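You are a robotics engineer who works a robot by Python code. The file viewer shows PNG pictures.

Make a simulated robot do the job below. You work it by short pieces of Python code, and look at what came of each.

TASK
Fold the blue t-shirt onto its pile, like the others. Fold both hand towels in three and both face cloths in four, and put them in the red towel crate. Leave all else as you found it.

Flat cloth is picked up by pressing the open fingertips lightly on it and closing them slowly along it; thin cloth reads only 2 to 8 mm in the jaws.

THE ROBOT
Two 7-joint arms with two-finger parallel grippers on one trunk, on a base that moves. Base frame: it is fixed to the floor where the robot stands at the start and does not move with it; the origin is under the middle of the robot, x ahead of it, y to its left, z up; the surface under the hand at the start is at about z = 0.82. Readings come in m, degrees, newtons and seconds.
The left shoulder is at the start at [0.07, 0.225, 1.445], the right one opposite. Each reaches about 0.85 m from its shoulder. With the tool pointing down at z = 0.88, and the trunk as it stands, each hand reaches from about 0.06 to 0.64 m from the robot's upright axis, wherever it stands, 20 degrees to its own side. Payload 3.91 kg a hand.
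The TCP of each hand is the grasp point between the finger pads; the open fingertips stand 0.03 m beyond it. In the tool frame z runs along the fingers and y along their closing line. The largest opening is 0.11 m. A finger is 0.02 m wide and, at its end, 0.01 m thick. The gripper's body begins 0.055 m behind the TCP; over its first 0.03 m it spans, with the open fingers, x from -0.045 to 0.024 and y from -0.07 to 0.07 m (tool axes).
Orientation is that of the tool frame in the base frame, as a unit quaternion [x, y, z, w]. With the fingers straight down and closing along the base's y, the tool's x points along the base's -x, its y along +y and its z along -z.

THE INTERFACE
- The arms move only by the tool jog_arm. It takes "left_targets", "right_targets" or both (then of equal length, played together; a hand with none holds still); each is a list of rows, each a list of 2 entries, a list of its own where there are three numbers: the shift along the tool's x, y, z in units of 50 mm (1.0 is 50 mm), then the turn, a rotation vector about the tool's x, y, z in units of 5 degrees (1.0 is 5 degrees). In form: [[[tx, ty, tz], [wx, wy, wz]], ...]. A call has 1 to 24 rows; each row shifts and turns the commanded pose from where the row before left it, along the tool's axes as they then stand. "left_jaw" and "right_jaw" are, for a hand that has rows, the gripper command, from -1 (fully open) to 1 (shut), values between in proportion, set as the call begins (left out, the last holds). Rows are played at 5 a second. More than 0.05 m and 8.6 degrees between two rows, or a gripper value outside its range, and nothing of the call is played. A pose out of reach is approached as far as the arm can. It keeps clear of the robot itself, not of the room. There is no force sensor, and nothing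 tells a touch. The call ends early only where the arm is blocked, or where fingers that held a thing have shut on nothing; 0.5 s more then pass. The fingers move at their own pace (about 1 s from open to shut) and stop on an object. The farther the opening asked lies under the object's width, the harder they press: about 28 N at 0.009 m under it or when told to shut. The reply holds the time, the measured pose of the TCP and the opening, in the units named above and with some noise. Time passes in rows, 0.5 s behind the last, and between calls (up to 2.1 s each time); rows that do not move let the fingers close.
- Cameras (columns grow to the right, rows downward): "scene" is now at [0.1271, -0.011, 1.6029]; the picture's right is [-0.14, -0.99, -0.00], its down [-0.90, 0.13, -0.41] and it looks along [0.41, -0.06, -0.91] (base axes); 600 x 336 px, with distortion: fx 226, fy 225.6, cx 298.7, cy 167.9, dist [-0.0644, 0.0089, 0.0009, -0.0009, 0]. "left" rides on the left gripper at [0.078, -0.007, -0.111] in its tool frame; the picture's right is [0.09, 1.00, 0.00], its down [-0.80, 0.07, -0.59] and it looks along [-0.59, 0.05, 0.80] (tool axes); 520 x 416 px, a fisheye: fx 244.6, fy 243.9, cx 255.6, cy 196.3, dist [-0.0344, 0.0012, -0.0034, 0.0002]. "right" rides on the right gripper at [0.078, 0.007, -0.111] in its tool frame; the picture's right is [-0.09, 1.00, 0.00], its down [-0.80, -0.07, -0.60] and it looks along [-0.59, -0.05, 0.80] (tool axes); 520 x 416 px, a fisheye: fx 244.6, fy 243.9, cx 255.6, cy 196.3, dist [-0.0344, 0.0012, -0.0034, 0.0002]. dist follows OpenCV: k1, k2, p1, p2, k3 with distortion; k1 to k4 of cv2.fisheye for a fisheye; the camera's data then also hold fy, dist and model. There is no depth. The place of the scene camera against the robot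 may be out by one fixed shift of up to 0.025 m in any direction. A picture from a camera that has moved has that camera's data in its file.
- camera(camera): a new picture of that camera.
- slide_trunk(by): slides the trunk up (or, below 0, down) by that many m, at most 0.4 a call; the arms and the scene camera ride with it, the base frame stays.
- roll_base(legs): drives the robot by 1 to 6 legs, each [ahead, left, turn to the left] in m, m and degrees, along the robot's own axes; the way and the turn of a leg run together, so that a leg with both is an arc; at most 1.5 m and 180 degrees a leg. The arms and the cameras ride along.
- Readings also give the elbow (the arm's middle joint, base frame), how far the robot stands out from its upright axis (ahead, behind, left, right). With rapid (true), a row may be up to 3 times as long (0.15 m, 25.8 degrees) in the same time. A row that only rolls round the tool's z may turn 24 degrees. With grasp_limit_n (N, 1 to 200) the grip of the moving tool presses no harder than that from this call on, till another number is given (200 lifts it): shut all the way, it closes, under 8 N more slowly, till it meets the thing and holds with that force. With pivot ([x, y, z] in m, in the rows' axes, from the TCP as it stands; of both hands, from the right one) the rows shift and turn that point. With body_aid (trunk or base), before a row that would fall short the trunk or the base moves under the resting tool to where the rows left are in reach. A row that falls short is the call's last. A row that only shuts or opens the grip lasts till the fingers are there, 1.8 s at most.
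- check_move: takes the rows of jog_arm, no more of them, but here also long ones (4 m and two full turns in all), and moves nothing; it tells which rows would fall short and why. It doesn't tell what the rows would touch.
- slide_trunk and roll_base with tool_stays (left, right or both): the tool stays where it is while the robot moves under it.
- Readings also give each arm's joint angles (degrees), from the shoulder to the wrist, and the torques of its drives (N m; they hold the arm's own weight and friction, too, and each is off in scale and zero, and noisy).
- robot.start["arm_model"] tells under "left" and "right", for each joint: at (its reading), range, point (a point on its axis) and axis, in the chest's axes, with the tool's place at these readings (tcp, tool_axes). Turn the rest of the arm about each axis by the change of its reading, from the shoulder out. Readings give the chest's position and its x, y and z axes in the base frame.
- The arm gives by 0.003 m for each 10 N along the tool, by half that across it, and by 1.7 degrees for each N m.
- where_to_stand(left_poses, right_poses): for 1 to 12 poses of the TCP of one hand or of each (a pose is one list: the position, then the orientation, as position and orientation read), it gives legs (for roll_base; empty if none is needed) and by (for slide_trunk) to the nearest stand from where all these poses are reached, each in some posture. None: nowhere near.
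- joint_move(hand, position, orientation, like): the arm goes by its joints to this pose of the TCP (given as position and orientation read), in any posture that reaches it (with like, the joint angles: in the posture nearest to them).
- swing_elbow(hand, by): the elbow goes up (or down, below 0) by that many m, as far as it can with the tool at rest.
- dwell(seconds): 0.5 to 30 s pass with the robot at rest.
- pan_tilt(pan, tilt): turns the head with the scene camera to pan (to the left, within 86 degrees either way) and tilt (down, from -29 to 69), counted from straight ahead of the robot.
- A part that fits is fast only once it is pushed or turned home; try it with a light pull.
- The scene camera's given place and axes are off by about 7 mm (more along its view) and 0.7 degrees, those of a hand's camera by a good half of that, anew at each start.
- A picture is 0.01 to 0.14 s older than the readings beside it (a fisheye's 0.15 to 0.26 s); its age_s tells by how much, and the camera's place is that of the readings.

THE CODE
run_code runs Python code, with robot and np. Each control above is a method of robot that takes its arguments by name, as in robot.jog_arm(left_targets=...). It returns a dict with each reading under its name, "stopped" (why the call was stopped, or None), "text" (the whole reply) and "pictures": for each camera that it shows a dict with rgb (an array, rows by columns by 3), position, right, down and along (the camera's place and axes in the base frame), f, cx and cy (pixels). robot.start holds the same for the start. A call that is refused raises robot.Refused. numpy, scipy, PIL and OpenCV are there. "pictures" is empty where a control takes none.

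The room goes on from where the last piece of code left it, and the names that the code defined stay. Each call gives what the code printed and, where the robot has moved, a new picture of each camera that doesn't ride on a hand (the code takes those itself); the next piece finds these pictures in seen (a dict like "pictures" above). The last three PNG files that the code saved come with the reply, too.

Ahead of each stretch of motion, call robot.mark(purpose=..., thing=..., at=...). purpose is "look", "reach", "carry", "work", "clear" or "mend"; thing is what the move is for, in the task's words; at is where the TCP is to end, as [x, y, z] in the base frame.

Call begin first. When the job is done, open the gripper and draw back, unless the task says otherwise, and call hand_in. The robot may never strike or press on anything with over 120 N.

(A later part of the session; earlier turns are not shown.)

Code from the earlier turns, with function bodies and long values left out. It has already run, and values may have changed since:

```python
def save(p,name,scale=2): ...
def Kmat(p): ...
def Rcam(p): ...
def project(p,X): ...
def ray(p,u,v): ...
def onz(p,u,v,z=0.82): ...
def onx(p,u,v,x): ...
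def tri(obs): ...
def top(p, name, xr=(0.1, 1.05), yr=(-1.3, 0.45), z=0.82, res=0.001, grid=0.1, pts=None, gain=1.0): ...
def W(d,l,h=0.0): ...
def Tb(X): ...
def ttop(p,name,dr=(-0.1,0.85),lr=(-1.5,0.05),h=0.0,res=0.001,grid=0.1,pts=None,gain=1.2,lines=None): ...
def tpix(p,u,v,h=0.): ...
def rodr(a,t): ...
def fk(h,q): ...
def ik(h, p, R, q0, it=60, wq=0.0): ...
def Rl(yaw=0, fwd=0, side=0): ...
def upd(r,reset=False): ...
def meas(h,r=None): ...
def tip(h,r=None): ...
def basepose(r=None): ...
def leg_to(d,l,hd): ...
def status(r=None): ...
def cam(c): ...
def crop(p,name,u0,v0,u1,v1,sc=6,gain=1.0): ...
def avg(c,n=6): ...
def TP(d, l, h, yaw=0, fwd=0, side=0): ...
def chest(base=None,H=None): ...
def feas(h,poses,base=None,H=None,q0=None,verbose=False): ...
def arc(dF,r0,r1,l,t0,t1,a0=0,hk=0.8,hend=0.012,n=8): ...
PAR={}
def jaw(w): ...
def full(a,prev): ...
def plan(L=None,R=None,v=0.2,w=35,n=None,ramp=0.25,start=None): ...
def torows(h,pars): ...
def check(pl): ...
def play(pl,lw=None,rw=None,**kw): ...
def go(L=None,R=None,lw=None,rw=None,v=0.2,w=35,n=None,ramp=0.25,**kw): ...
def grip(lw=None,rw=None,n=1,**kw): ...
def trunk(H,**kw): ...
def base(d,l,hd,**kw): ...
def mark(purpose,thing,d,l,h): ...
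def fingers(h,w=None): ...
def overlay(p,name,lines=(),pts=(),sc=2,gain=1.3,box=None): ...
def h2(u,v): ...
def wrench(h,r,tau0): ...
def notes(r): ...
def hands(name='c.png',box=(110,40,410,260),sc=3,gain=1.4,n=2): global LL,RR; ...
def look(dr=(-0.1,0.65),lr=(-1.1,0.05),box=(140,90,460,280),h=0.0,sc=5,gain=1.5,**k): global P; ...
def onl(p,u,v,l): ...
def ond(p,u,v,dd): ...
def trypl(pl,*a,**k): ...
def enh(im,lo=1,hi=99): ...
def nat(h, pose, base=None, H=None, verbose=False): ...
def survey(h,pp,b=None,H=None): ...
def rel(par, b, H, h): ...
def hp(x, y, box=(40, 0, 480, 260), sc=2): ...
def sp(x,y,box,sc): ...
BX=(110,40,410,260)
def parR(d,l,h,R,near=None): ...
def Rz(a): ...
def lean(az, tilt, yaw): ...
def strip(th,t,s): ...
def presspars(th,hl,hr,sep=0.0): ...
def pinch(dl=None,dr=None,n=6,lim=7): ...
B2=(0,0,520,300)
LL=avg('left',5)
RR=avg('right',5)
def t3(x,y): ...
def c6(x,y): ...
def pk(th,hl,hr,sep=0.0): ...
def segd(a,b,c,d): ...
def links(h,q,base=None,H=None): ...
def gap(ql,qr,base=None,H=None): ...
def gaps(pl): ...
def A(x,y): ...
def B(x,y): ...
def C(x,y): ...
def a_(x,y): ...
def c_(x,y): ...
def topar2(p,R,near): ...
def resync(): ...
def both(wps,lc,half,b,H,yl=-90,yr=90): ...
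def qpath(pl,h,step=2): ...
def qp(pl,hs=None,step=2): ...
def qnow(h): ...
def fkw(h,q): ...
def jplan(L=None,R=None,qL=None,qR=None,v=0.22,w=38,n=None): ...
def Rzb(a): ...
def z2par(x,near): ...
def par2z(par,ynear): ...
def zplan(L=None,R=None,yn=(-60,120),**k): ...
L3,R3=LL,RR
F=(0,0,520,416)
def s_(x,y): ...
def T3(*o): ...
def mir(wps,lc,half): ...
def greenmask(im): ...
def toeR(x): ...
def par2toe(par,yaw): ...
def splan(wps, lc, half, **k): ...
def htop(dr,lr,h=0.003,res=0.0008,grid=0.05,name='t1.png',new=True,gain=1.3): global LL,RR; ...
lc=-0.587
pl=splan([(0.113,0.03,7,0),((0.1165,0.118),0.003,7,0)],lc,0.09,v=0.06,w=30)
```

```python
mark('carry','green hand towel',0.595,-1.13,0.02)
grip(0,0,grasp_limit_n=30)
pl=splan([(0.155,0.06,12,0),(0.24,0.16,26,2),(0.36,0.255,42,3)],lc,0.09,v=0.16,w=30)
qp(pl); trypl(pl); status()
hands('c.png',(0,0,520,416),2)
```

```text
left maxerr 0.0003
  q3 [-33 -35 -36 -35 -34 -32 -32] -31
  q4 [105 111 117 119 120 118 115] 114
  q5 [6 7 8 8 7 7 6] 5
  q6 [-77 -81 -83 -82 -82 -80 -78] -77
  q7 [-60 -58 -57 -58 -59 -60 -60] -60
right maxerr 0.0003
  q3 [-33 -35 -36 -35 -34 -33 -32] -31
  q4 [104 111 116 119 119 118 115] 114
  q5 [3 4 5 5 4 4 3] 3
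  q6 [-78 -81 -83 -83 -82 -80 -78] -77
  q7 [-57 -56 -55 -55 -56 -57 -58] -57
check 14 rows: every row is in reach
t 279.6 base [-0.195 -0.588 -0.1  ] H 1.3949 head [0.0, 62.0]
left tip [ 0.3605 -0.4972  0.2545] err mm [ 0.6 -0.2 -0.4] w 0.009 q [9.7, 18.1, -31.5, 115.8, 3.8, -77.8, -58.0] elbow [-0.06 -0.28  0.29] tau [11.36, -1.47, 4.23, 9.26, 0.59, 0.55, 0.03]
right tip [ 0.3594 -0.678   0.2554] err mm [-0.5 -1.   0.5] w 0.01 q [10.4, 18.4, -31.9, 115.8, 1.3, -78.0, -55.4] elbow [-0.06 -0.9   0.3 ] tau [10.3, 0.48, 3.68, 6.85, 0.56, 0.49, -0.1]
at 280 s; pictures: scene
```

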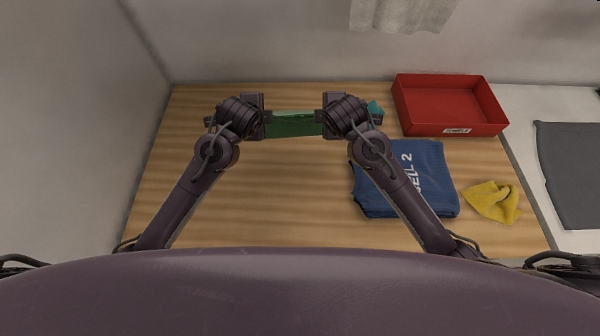

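View /workdir/runs/start0/c.png

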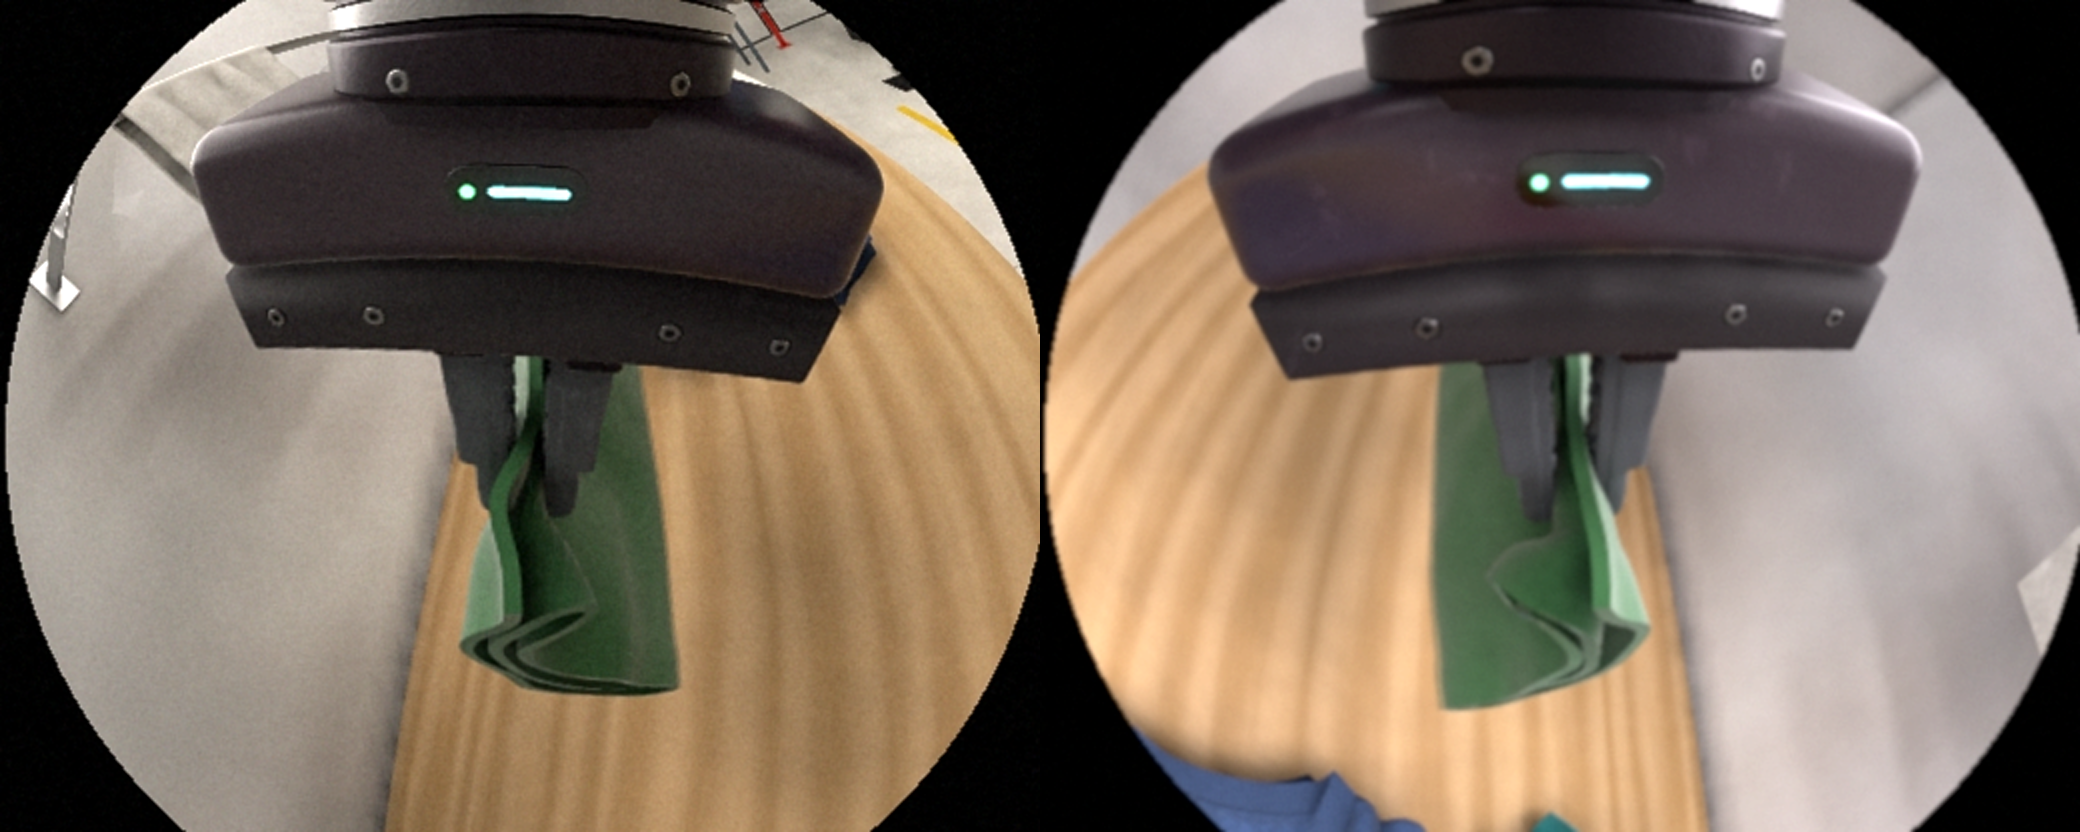

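```python
base(-0.12,-1.12,-6)
trunk(1.30,tool_stays='both')
upd(robot.pan_tilt(pan=0,tilt=48))
resync(); status(); print(PAR)
look((0.3,0.85),(-1.5,-0.9),(200,60,420,230),0.08,5)
hands('c.png',(0,0,520,416),2)
```

```text
t 288.8 base [-0.121 -1.118 -6.4  ] H 1.3002 head [0.0, 47.9]
left tip [ 0.4382 -1.0887  0.2547] err mm [0. 0. 0.] w 0.009 q [16.4, 10.3, -25.7, 121.6, -1.0, -93.1, -61.4] elbow [ 0.08 -0.87  0.2 ] tau [12.79, -2.37, 2.86, 8.0, 0.31, 0.66, -0.1]
right tip [ 0.4179 -1.2675  0.255 ] err mm [0. 0. 0.] w 0.01 q [16.5, 9.5, -25.5, 121.4, -3.0, -93.1, -60.5] elbow [ 0.02 -1.4   0.2 ] tau [11.31, -1.13, 2.45, 6.23, 0.4, 0.6, 0.01]
{'left': array([   0.43819611,   -1.08867587,    0.25465002, -100.67221909,
         40.98501059,   -9.28093636]), 'right': array([ 0.41794717, -1.26751259,  0.25504735, 84.47217684, 41.80820098,
       -1.60484394])}
at 289 s; pictures: scene, t0.png, s.png
```

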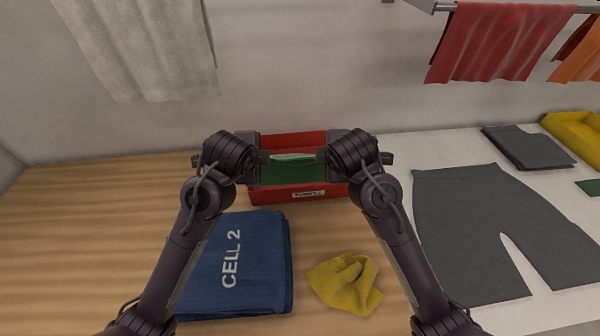

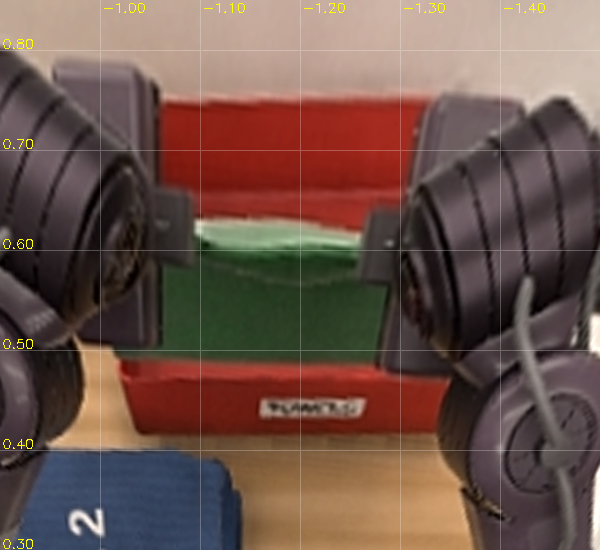

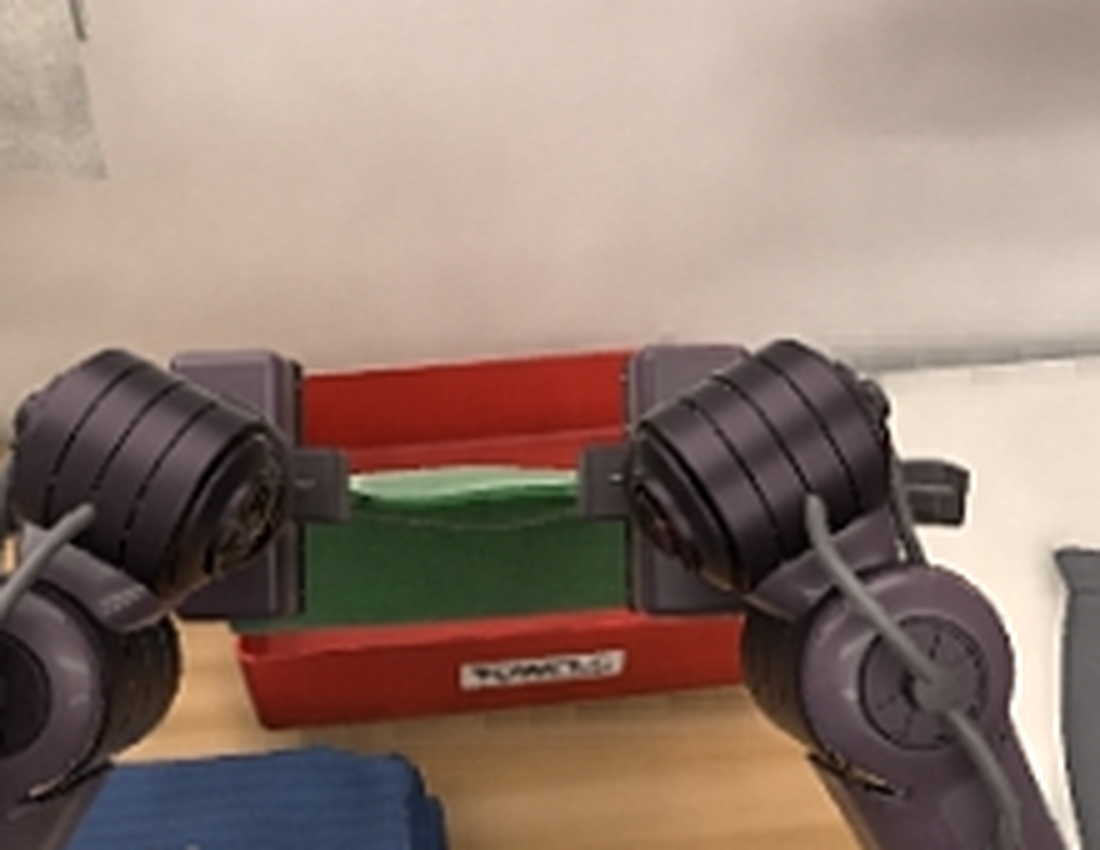

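View /workdir/runs/start0/c.png

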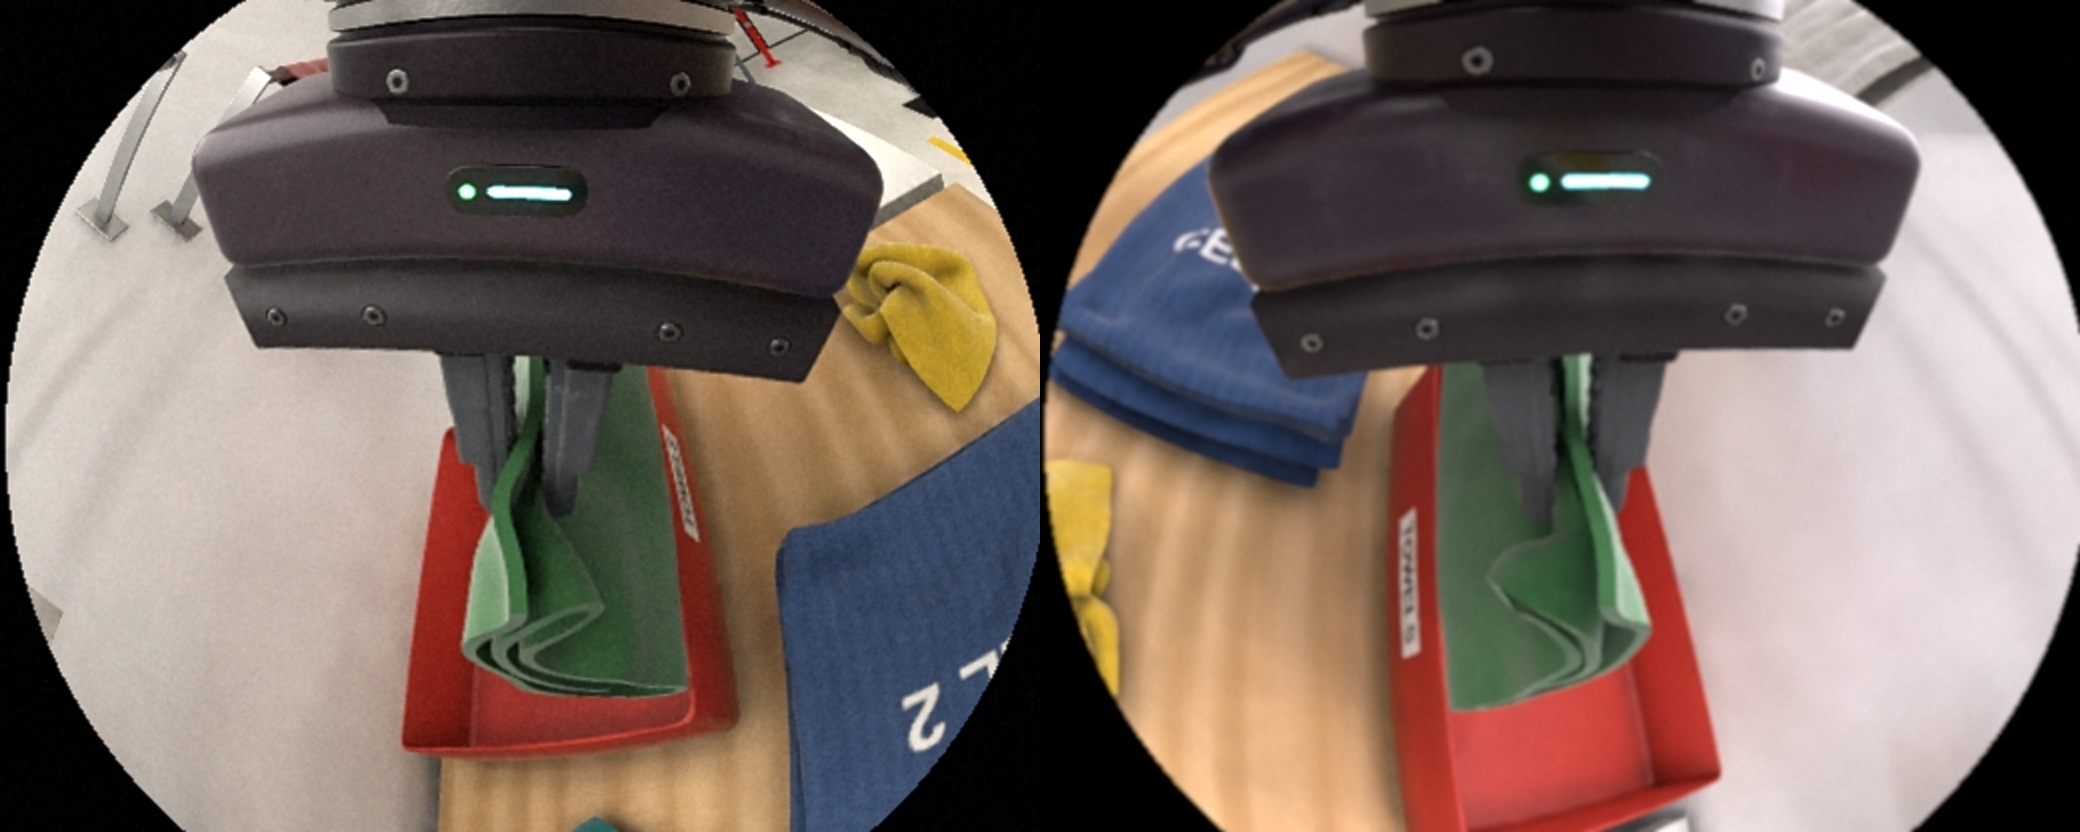

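```python
print(T3(hp(688,690,F,2),sp(232,630,(200,60,420,230),5)))
for n,xy in (('FL',(403,748)),('NL',(692,722)),('FR',(1720,775))): print(n,np.round(tpix(*hp(*xy,F,2),0.08),3))
_p2t=par2toe
def par2toe(par,yaw):
    x=_p2t(par,yaw); R=TP(*par)[1]; R0_=TP(*toeR(x))[1]; M=R0_.T@R
    x[3]-=np.degrees(np.arctan2(M[1,0],M[0,0])); return x
for h,y in (('left',-90),('right',90)):
    x=par2toe(PAR[h],y); print(np.round(x,3),np.round(toeR(x)-PAR[h],3))
lc=-1.22
wps=[(0.60,0.235,48,2),(0.695,0.16,48,2),(0.688,0.115,42,1),(0.655,0.066,30,0),(0.612,0.024,20,0)]
pl=splan(wps,lc,0.09,v=0.16,w=30)
qp(pl); check(pl)
```

```text
(array([ 0.4267, -1.0343,  0.1694]), [[-2.3, -0.8], [0.4, -0.6]])
FL [ 0.743 -1.039  0.08 ]
NL [ 0.466 -1.035  0.08 ]
FR [ 0.745 -1.422  0.08 ]
[  0.438  -1.089   0.255 -94.555  41.359  -6.993] [0. 0. 0. 0. 0. 0.]
[ 0.418 -1.268  0.255 85.542 41.819 -1.196] [ 0.  0.  0.  0. -0. -0.]
left maxerr 0.0011
  q3 [-26 -31 -36 -36 -34 -34 -32 -26 -23] -22
  q4 [120 111  98  85  67  46  31  20  17] 17
  q5 [-1  1  3  3  1  1 -1 -5 -8] -8
  q6 [-92 -88 -82 -75 -65 -52 -49 -53 -56] -57
  q7 [-61 -56 -53 -52 -53 -53 -53 -53 -54] -53
right maxerr 3.3169
  q3 [-24 -18 -13 -11 -12 -13 -13  -7  -6] -6
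  q4 [120 111  99  85  64  41  23   7   7] 6
  q5 [ -3  -6  -9 -10  -8  -6  -5   0   0] 0
  q6 [-92 -85 -77 -69 -59 -45 -41 -44 -50] -50
  q7 [-62 -68 -72 -74 -75 -76 -77 -85 -85] -85
check 18 rows: right hand would fall short: row 16 (row 16: the arm is stretched; short by 0.017 m and 3.0 degrees; the last pose is in reach with the trunk moved by -0.05 m; with body_aid the robot looks for a place from which the rows are in reach)
at 289 s; pictures: scene
```

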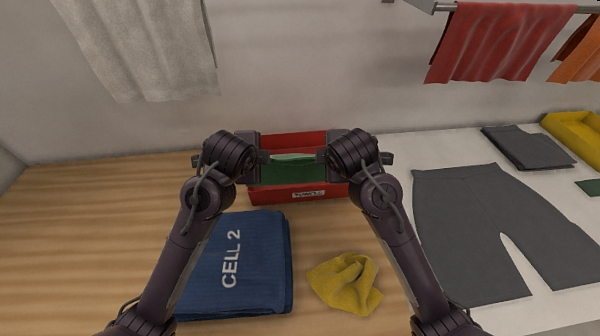

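```python
trunk(1.26); resync()
lc=-1.226
wps=[(0.60,0.20,48,2),(0.705,0.15,50,2),(0.712,0.115,47,1),(0.675,0.083,37,0),(0.638,0.052,28,0),(0.603,0.026,21,0)]
pl=splan(wps,lc,0.09,v=0.15,w=30)
qp(pl); trypl(pl); status()
hands('c.png',(0,0,520,416),2)
```

```text
left maxerr 0.0016
  q3 [-26 -31 -35 -37 -35 -35 -34 -30 -25 -23] -23
  q4 [120 111  99  87  72  50  30  35  38  39] 39
  q5 [ -2   0   2   2   1   1   0  -5  -9 -10] -10
  q6 [-92 -89 -84 -77 -68 -55 -46 -58 -66 -69] -69
  q7 [-60 -55 -52 -51 -52 -52 -51 -51 -51 -51] -51
right maxerr 0.0028
  q3 [-24 -18 -12 -10 -11 -12 -12 -12 -11 -10] -10
  q4 [120 112 101  88  71  47  23  31  35  37] 37
  q5 [ -3  -5  -9 -10  -8  -6  -4  -5  -7  -8] -7
  q6 [-92 -86 -79 -71 -62 -48 -38 -53 -63 -67] -66
  q7 [-62 -69 -74 -76 -77 -78 -79 -78 -78 -77] -77
check 19 rows: every row is in reach
t 295.4 base [-0.121 -1.118 -6.4  ] H 1.2599 head [0.0, 47.9]
left tip [ 0.6024 -1.1364  0.0259] err mm [-0.7 -0.5 -0.1] w 0.0089 q [48.3, -6.0, -23.3, 43.1, -9.6, -70.9, -51.6] elbow [ 0.2  -0.97  0.26] tau [21.4, -3.26, 1.59, 9.04, 0.43, 0.09, 0.09]
right tip [ 0.604  -1.3155  0.0249] err mm [ 1.   0.5 -1.1] w 0.0095 q [49.5, -4.3, -11.1, 39.7, -10.1, -67.4, -74.8] elbow [ 0.16 -1.35  0.26] tau [21.0, -1.1, 0.63, 7.42, 0.16, 0.13, -0.05]
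at 296 s; pictures: scene
```

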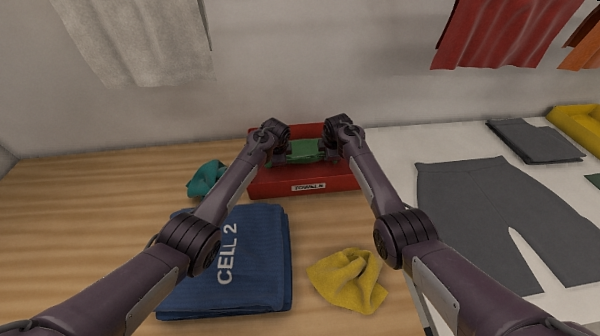

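View /workdir/runs/start0/c.png

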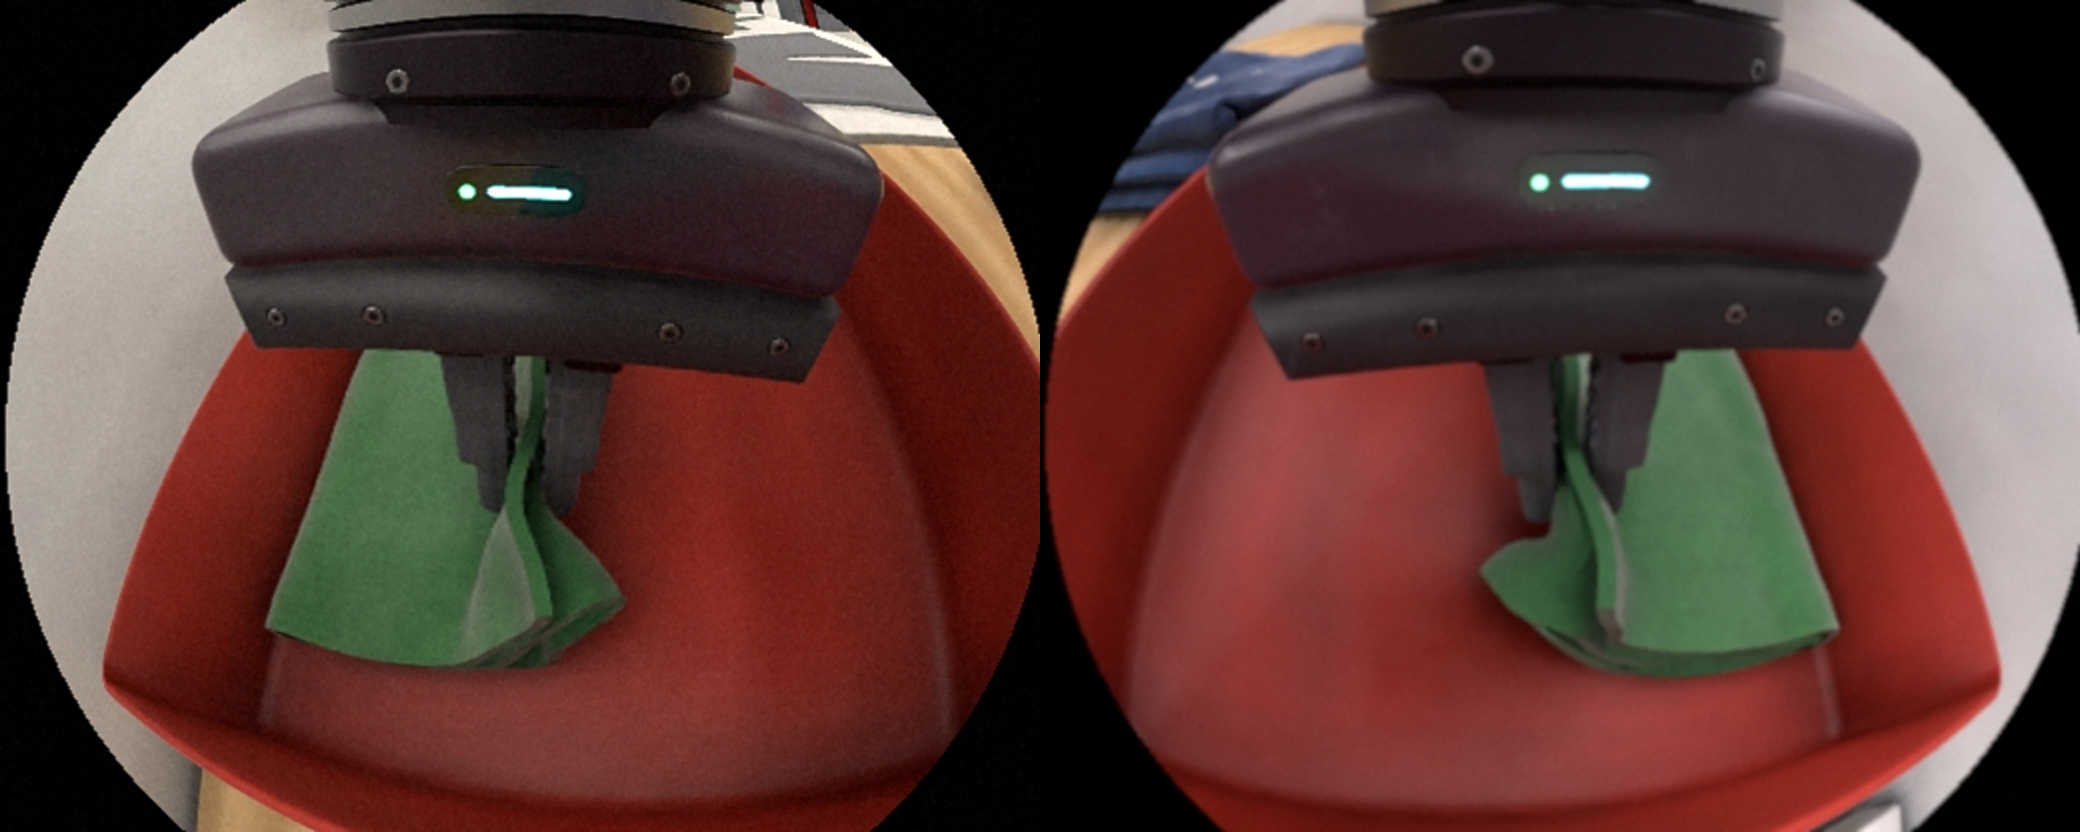

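```python
pl=splan([(0.590,0.021,21,0)],lc,0.09,v=0.05); trypl(pl)
mark('clear','green hand towel',0.53,-1.136,0.15)
grip(0.04,0.04)
pl=splan([(0.574,0.042,18,0),(0.56,0.085,22,0),(0.54,0.15,40,2)],lc,0.09,v=0.12,w=35)
qp(pl); trypl(pl); status()
look((0.4,0.85),(-1.5,-0.95),(230,100,390,210),0.015,7)
hands('c.png',B2,2)
```

```text
check 2 rows: every row is in reach
left maxerr 0.0006
  q3 [-23 -21 -24 -33] -34
  q4 [47 59 73 88] 90
  q5 [-10 -12 -11  -8] -7
  q6 [-74 -83 -86 -82] -81
  q7 [-51 -51 -49 -44] -42
right maxerr 0.0005
  q3 [-10  -9  -9  -9] -8
  q4 [46 58 74 89] 91
  q5 [ -8 -10 -10 -11] -10
  q6 [-72 -81 -83 -78] -76
  q7 [-77 -77 -76 -76] -76
check 8 rows: every row is in reach
t 299.8 base [-0.121 -1.118 -6.4  ] H 1.2595 head [0.0, 47.9]
left tip [ 0.5393 -1.1354  0.1502] err mm [-0.6  0.7  0.2] w 0.0399 q [33.1, 8.3, -34.2, 91.2, -8.8, -81.6, -41.7] elbow [ 0.15 -0.89  0.2 ] tau [17.48, -3.35, 3.88, 8.98, 0.64, 0.45, 0.07]
right tip [ 0.541  -1.3156  0.1495] err mm [ 1.   0.5 -0.5] w 0.0405 q [25.5, -0.7, -9.3, 91.7, -12.3, -76.5, -74.1] elbow [ 0.07 -1.36  0.18] tau [16.06, -1.89, 0.75, 7.25, 0.15, 0.5, -0.06]
at 300 s; pictures: scene, t0.png, s.png
```

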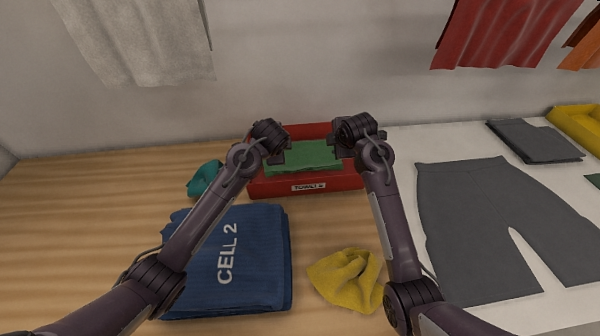

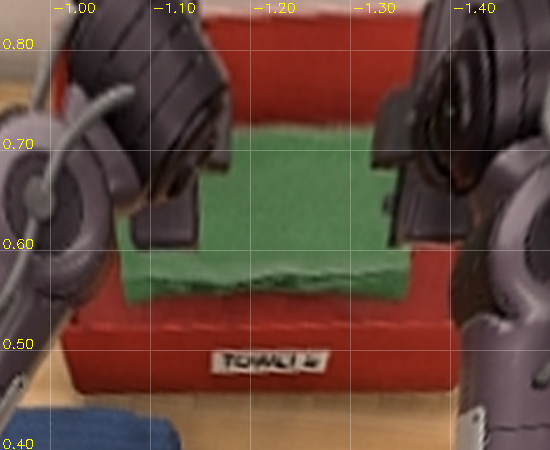

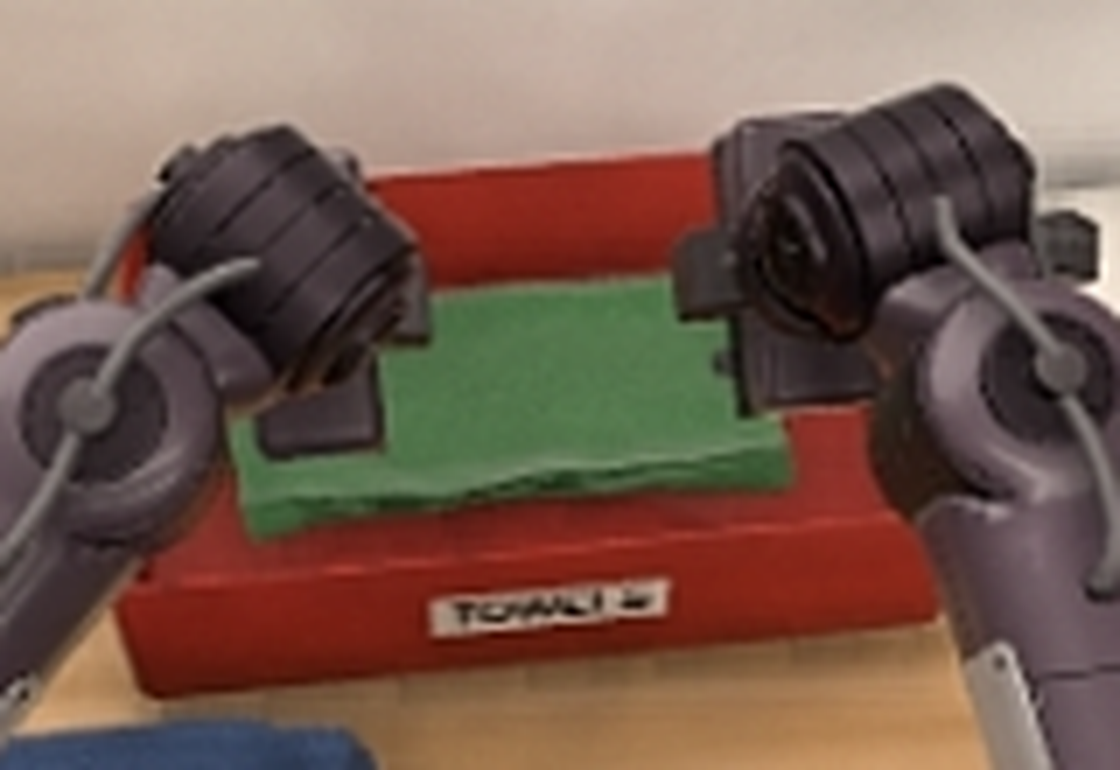

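View /workdir/runs/start0/c.png

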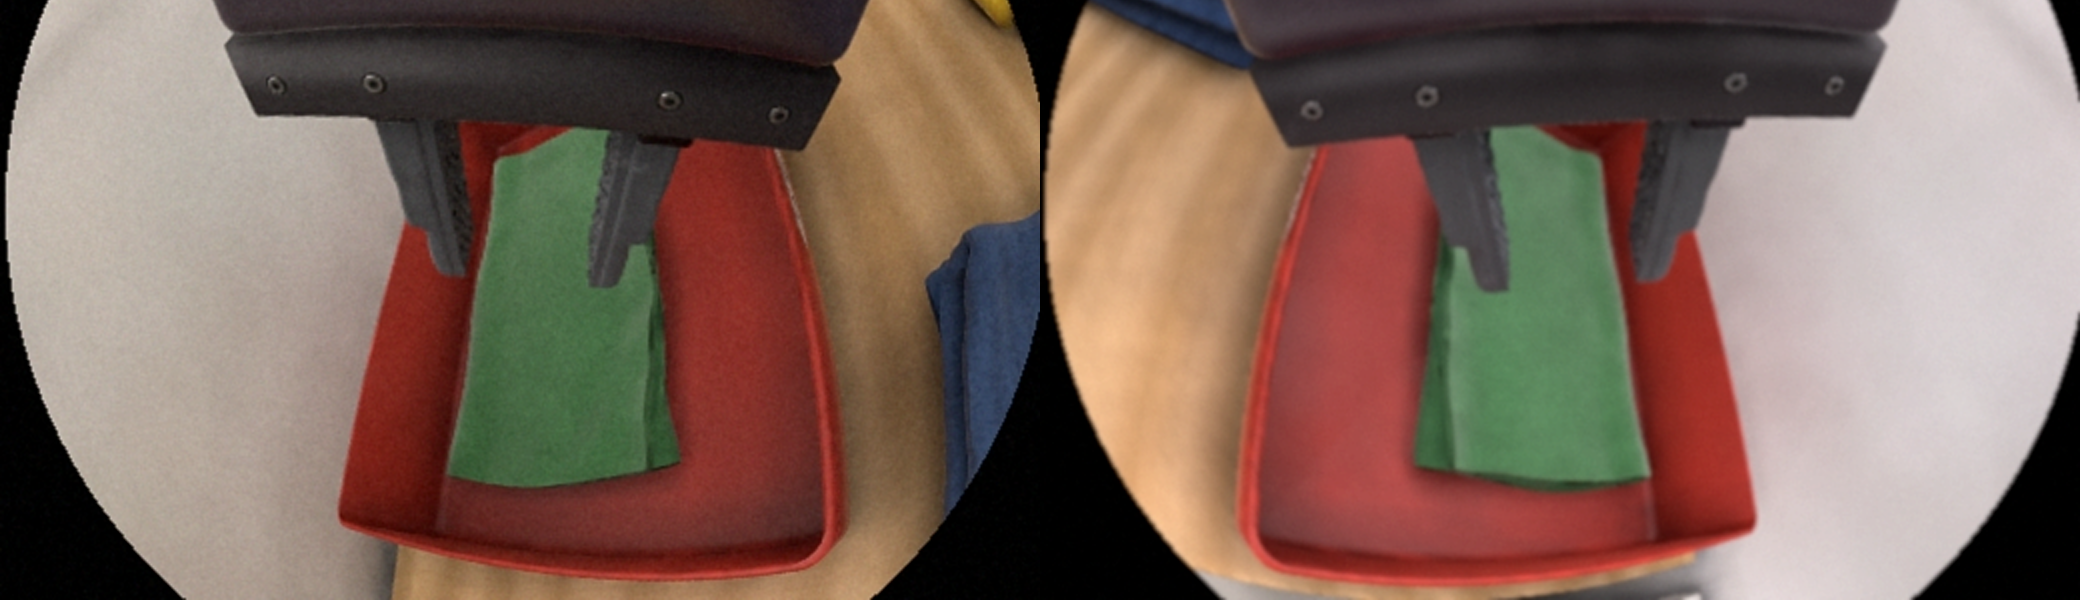

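```python
htop((0.48,0.78),(-1.43,-1.03),0.015,res=0.0005,gain=1.5)
import os
for n in ('/tmp/a.png','/tmp/b.png'): os.remove(n)
```

```text
at 300 s; pictures: t1.png
```

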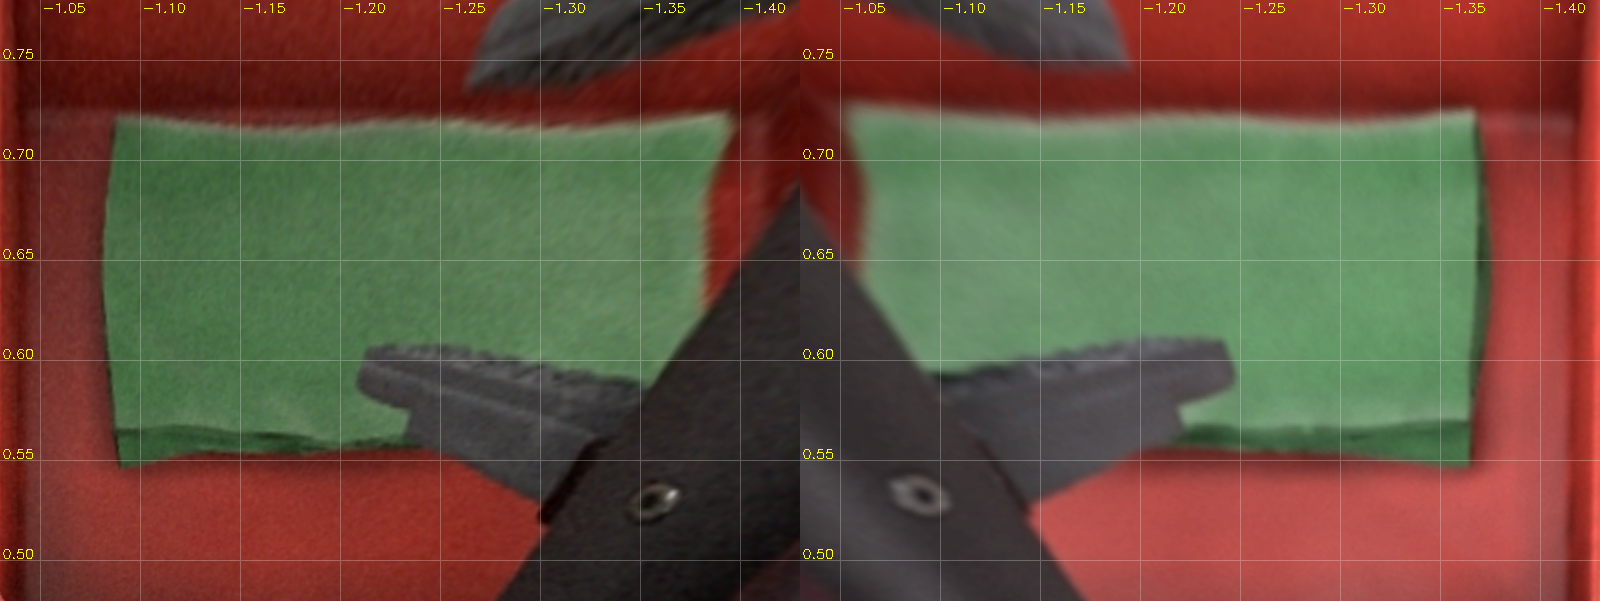

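```python
mark('reach','white hand towel',0.565,-0.77,0.397)
base(-0.205,-0.882,0)
upd(robot.pan_tilt(pan=0,tilt=40))
resync(); status()
lc=-0.882
pl=splan([(0.47,0.21,75,6,0.10),(0.485,0.30,120,2,0.112),(0.51,0.335,140,0,0.112)],lc,0.112,v=0.22,w=41)
qp(pl); check(pl)
```

```text
t 303.3 base [-0.204 -0.888  0.4  ] H 1.2595 head [0.0, 40.1]
left tip [ 0.4533 -0.8237  0.15  ] err mm [0. 0. 0.] w 0.0399 q [33.1, 8.3, -34.2, 91.1, -8.8, -81.6, -41.6] elbow [ 0.04 -0.63  0.2 ] tau [17.42, -3.58, 3.92, 8.94, 0.63, 0.41, 0.03]
right tip [ 0.4753 -1.002   0.1494] err mm [0. 0. 0.] w 0.0405 q [25.4, -0.8, -9.2, 91.8, -12.4, -76.6, -74.2] elbow [ 0.01 -1.1   0.18] tau [15.74, -1.53, 0.54, 7.4, 0.18, 0.56, -0.01]
left maxerr 0.0018
  q3 [-34 -38 -48 -55 -58 -59 -56 -51] -51
  q4 [ 91  99 103 101  94  83  61  47] 47
  q5 [-9 -4 13 33 46 55 63 66] 65
  q6 [-80 -67 -50 -34 -17   1  21  32] 32
  q7 [-42 -42 -47 -57 -62 -61 -53 -48] -47
right maxerr 0.0012
  q3 [-10 -19 -28 -32 -34 -35 -32 -28] -28
  q4 [ 92  99 103 102  97  87  69  58] 58
  q5 [-12  -2  14  24  30  35  39  40] 39
  q6 [-75 -63 -47 -28  -8  13  35  45] 45
  q7 [-74 -71 -74 -78 -79 -77 -73 -71] -70
check 15 rows: every row is in reach
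at 303 s; pictures: scene
```

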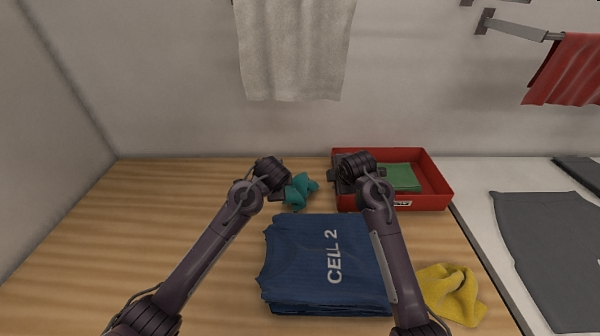

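```python
pl=splan([(0.47,0.21,72,(14,8),0.10),(0.485,0.305,120,(5,2),0.112),(0.51,0.345,140,0,0.112)],lc,0.112,v=0.22,w=41)
qp(pl); trypl(pl,0.08,0.08); status()
PD=avg('scene',3)
hands('c.png',B2,2,gain=1.0)
L4,R4=LL,RR
crop(PD,'s.png',225,70,365,125,sc=8,gain=1.3)
```

```text
left maxerr 0.0012
  q3 [-33 -28 -28 -32 -35 -37 -37 -32] -31
  q4 [ 91  99 103 104 100  92  78  62] 59
  q5 [ -9 -13  -8   8  22  32  38  42] 42
  q6 [-80 -65 -46 -30 -14   4  23  40] 42
  q7 [-42 -45 -49 -60 -69 -73 -72 -69] -68
right maxerr 0.001
  q3 [-10 -15 -23 -27 -29 -30 -29 -26] -25
  q4 [ 92  99 104 104 100  92  79  64] 61
  q5 [-12  -6   7  16  24  29  32  34] 33
  q6 [-75 -65 -50 -32 -13   6  26  43] 44
  q7 [-74 -72 -74 -78 -82 -82 -79 -76] -75
check 16 rows: every row is in reach
t 306.9 base [-0.204 -0.888  0.4  ] H 1.2593 head [0.0, 40.1]
left tip [ 0.5098 -0.7708  0.3449] err mm [-0.1 -0.8 -0.1] w 0.08 q [33.1, 1.1, -34.3, 59.1, 45.9, 41.2, -66.1] elbow [ 0.04 -0.66  0.2 ] tau [18.69, -3.57, 1.85, 8.96, 0.41, 0.5, 0.01]
right tip [ 0.5091 -0.9933  0.3451] err mm [-0.9  0.6  0.2] w 0.0795 q [30.6, 0.1, -29.5, 62.3, 39.2, 42.6, -72.0] elbow [ 0.03 -1.1   0.19] tau [17.25, -2.5, 1.93, 7.13, 0.35, 0.59, -0.02]
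at 307 s; pictures: scene, s.png
```

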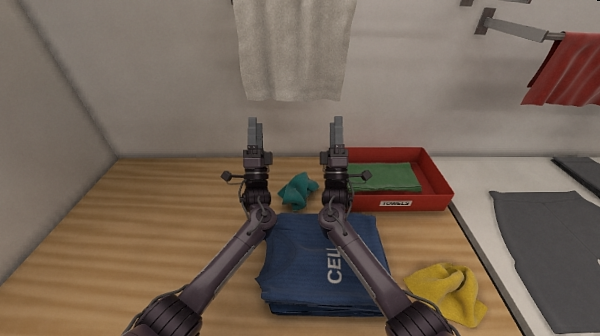

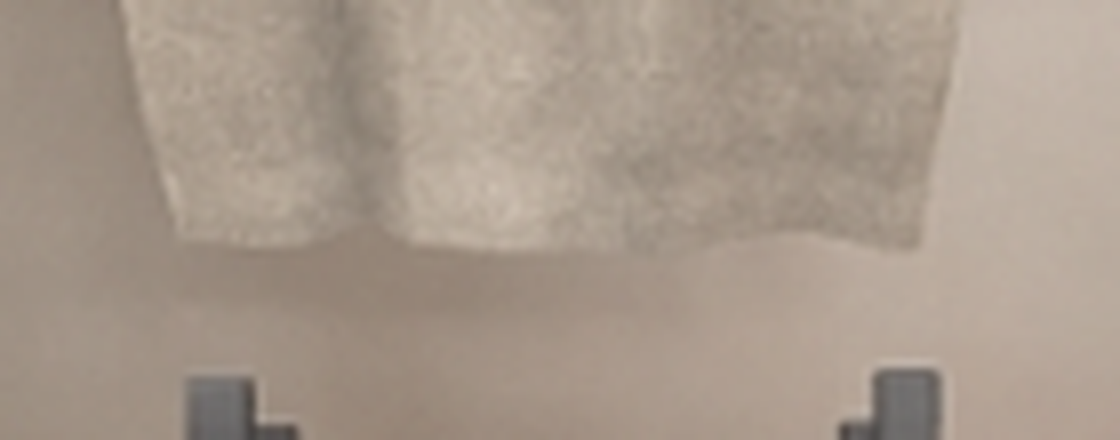

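View /workdir/runs/start0/c.png

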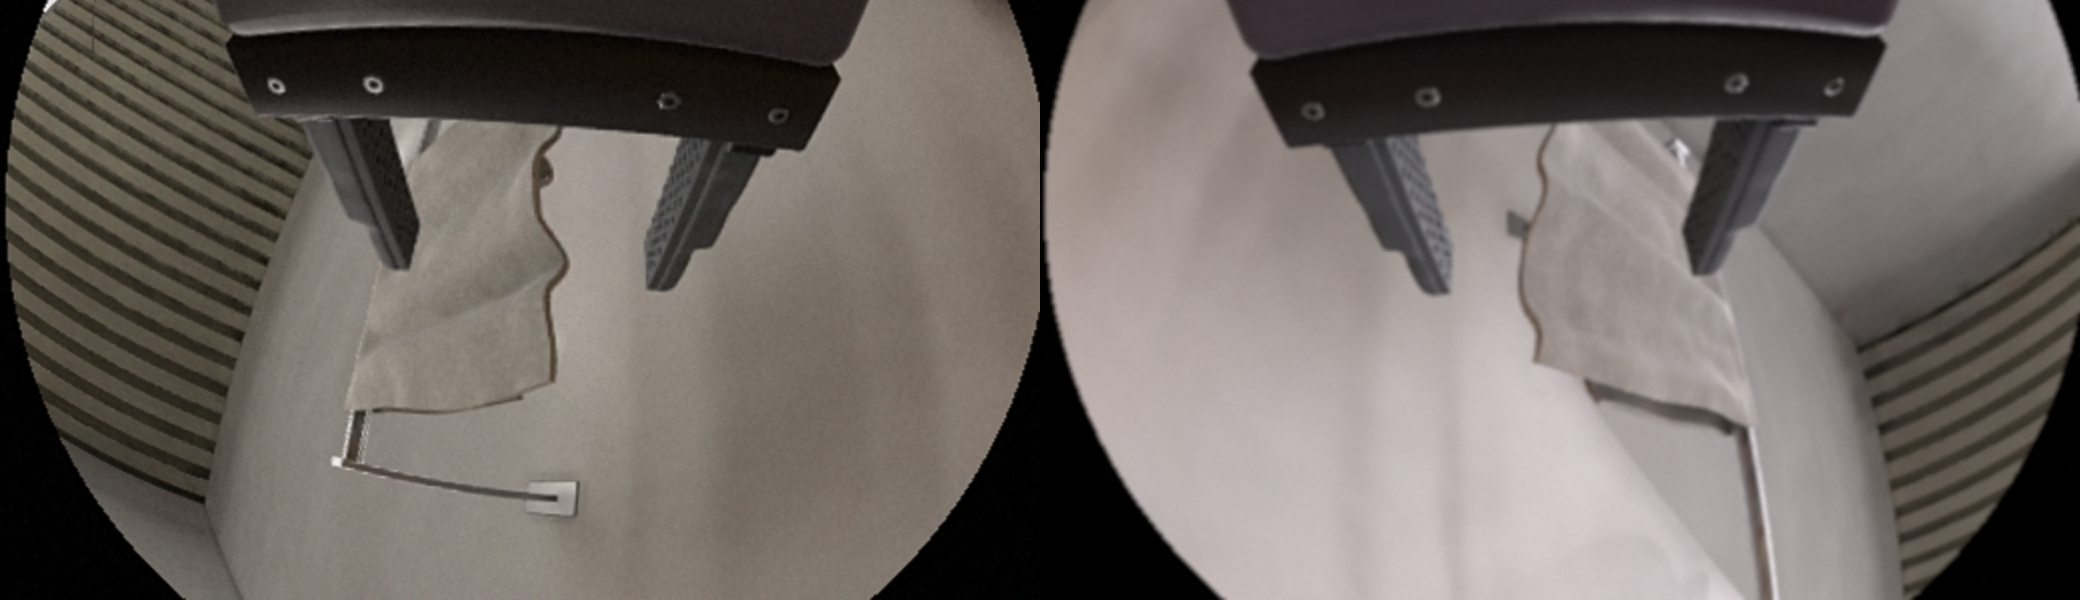

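```python
def s_(x,y): return (PD,225+(x+.5)/8-.5,70+(y+.5)/8-.5)
oL=hp(553,380,B2,2); oR=hp(1537,360,B2,2)
print(T3(oL,s_(180,238)),T3(oR,s_(920,249)))
print('two-hand', T3(oR,(L3,519-530/2+.25,415-775/2+.25)))
for dd in (0.55,0.56,0.57):
    print(dd,np.round(ond(*oL,dd),4),np.round(ond(*s_(180,238),dd),4),np.round(ond(*oR,dd),4),np.round(ond(*s_(920,249),dd),4))
```

```text
(array([ 0.5541, -0.7433,  0.3798]), [[3.2, -7.5], [2.4, 0.9]]) (array([ 0.5584, -0.9992,  0.3796]), [[2.3, 6.6], [2.1, -0.8]])
two-hand (array([ 0.5375, -1.0163,  0.3612]), [[-2.3, -1.9], [-1.6, -1.5]])
0.55 [ 0.55   -0.7476  0.3719] [ 0.55   -0.738   0.3842] [ 0.55   -1.009   0.3727] [ 0.55   -0.9921  0.3807]
0.56 [ 0.56   -0.752   0.3832] [ 0.56   -0.7355  0.3799] [ 0.56   -1.004   0.3837] [ 0.56   -0.9939  0.3764]
0.57 [ 0.57   -0.7563  0.3945] [ 0.57   -0.7331  0.3755] [ 0.57   -0.9989  0.3948] [ 0.57   -0.9957  0.372 ]
at 307 s; pictures: none, as the robot has not moved
```

```python
lc=-0.879
pl=splan([(0.543,(0.365,0.362),145,0),(0.570,(0.404,0.401),145,0)],lc,0.108,v=0.11,w=35)
qp(pl); trypl(pl)
grip(0,0,grasp_limit_n=15)
status()
hands('c.png',(190,70,330,200),6,gain=1.2)
```

```text
left maxerr 0.0021
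  q3 [-31 -24 -23] -22
  q4 [52 37 34] 34
  q5 [45 41 39] 39
  q6 [46 55 54] 53
  q7 [-65 -65 -66] -66
right maxerr 0.0018
  q3 [-27 -20 -20] -19
  q4 [54 39 37] 36
  q5 [39 35 34] 33
  q6 [48 57 55] 54
  q7 [-71 -71 -72] -71
check 5 rows: every row is in reach
t 313.7 base [-0.204 -0.888  0.4  ] H 1.2593 head [0.0, 40.1]
left tip [ 0.5699 -0.7714  0.4035] err mm [-0.  -0.4 -0.5] w 0.0032 q [50.2, -7.4, -24.6, 35.8, 41.2, 52.5, -64.4] elbow [ 0.1  -0.7   0.26] tau [21.88, -3.44, 0.83, 9.36, 0.49, 0.43, 0.06]
right tip [ 0.5698 -0.987   0.4008] err mm [-0.1  0.  -0.2] w 0.0033 q [48.5, -8.1, -21.0, 38.1, 35.7, 53.9, -70.7] elbow [ 0.1  -1.06  0.26] tau [19.84, -1.91, 0.25, 7.55, 0.33, 0.47, -0.03]
at 314 s; pictures: scene, c.png
```

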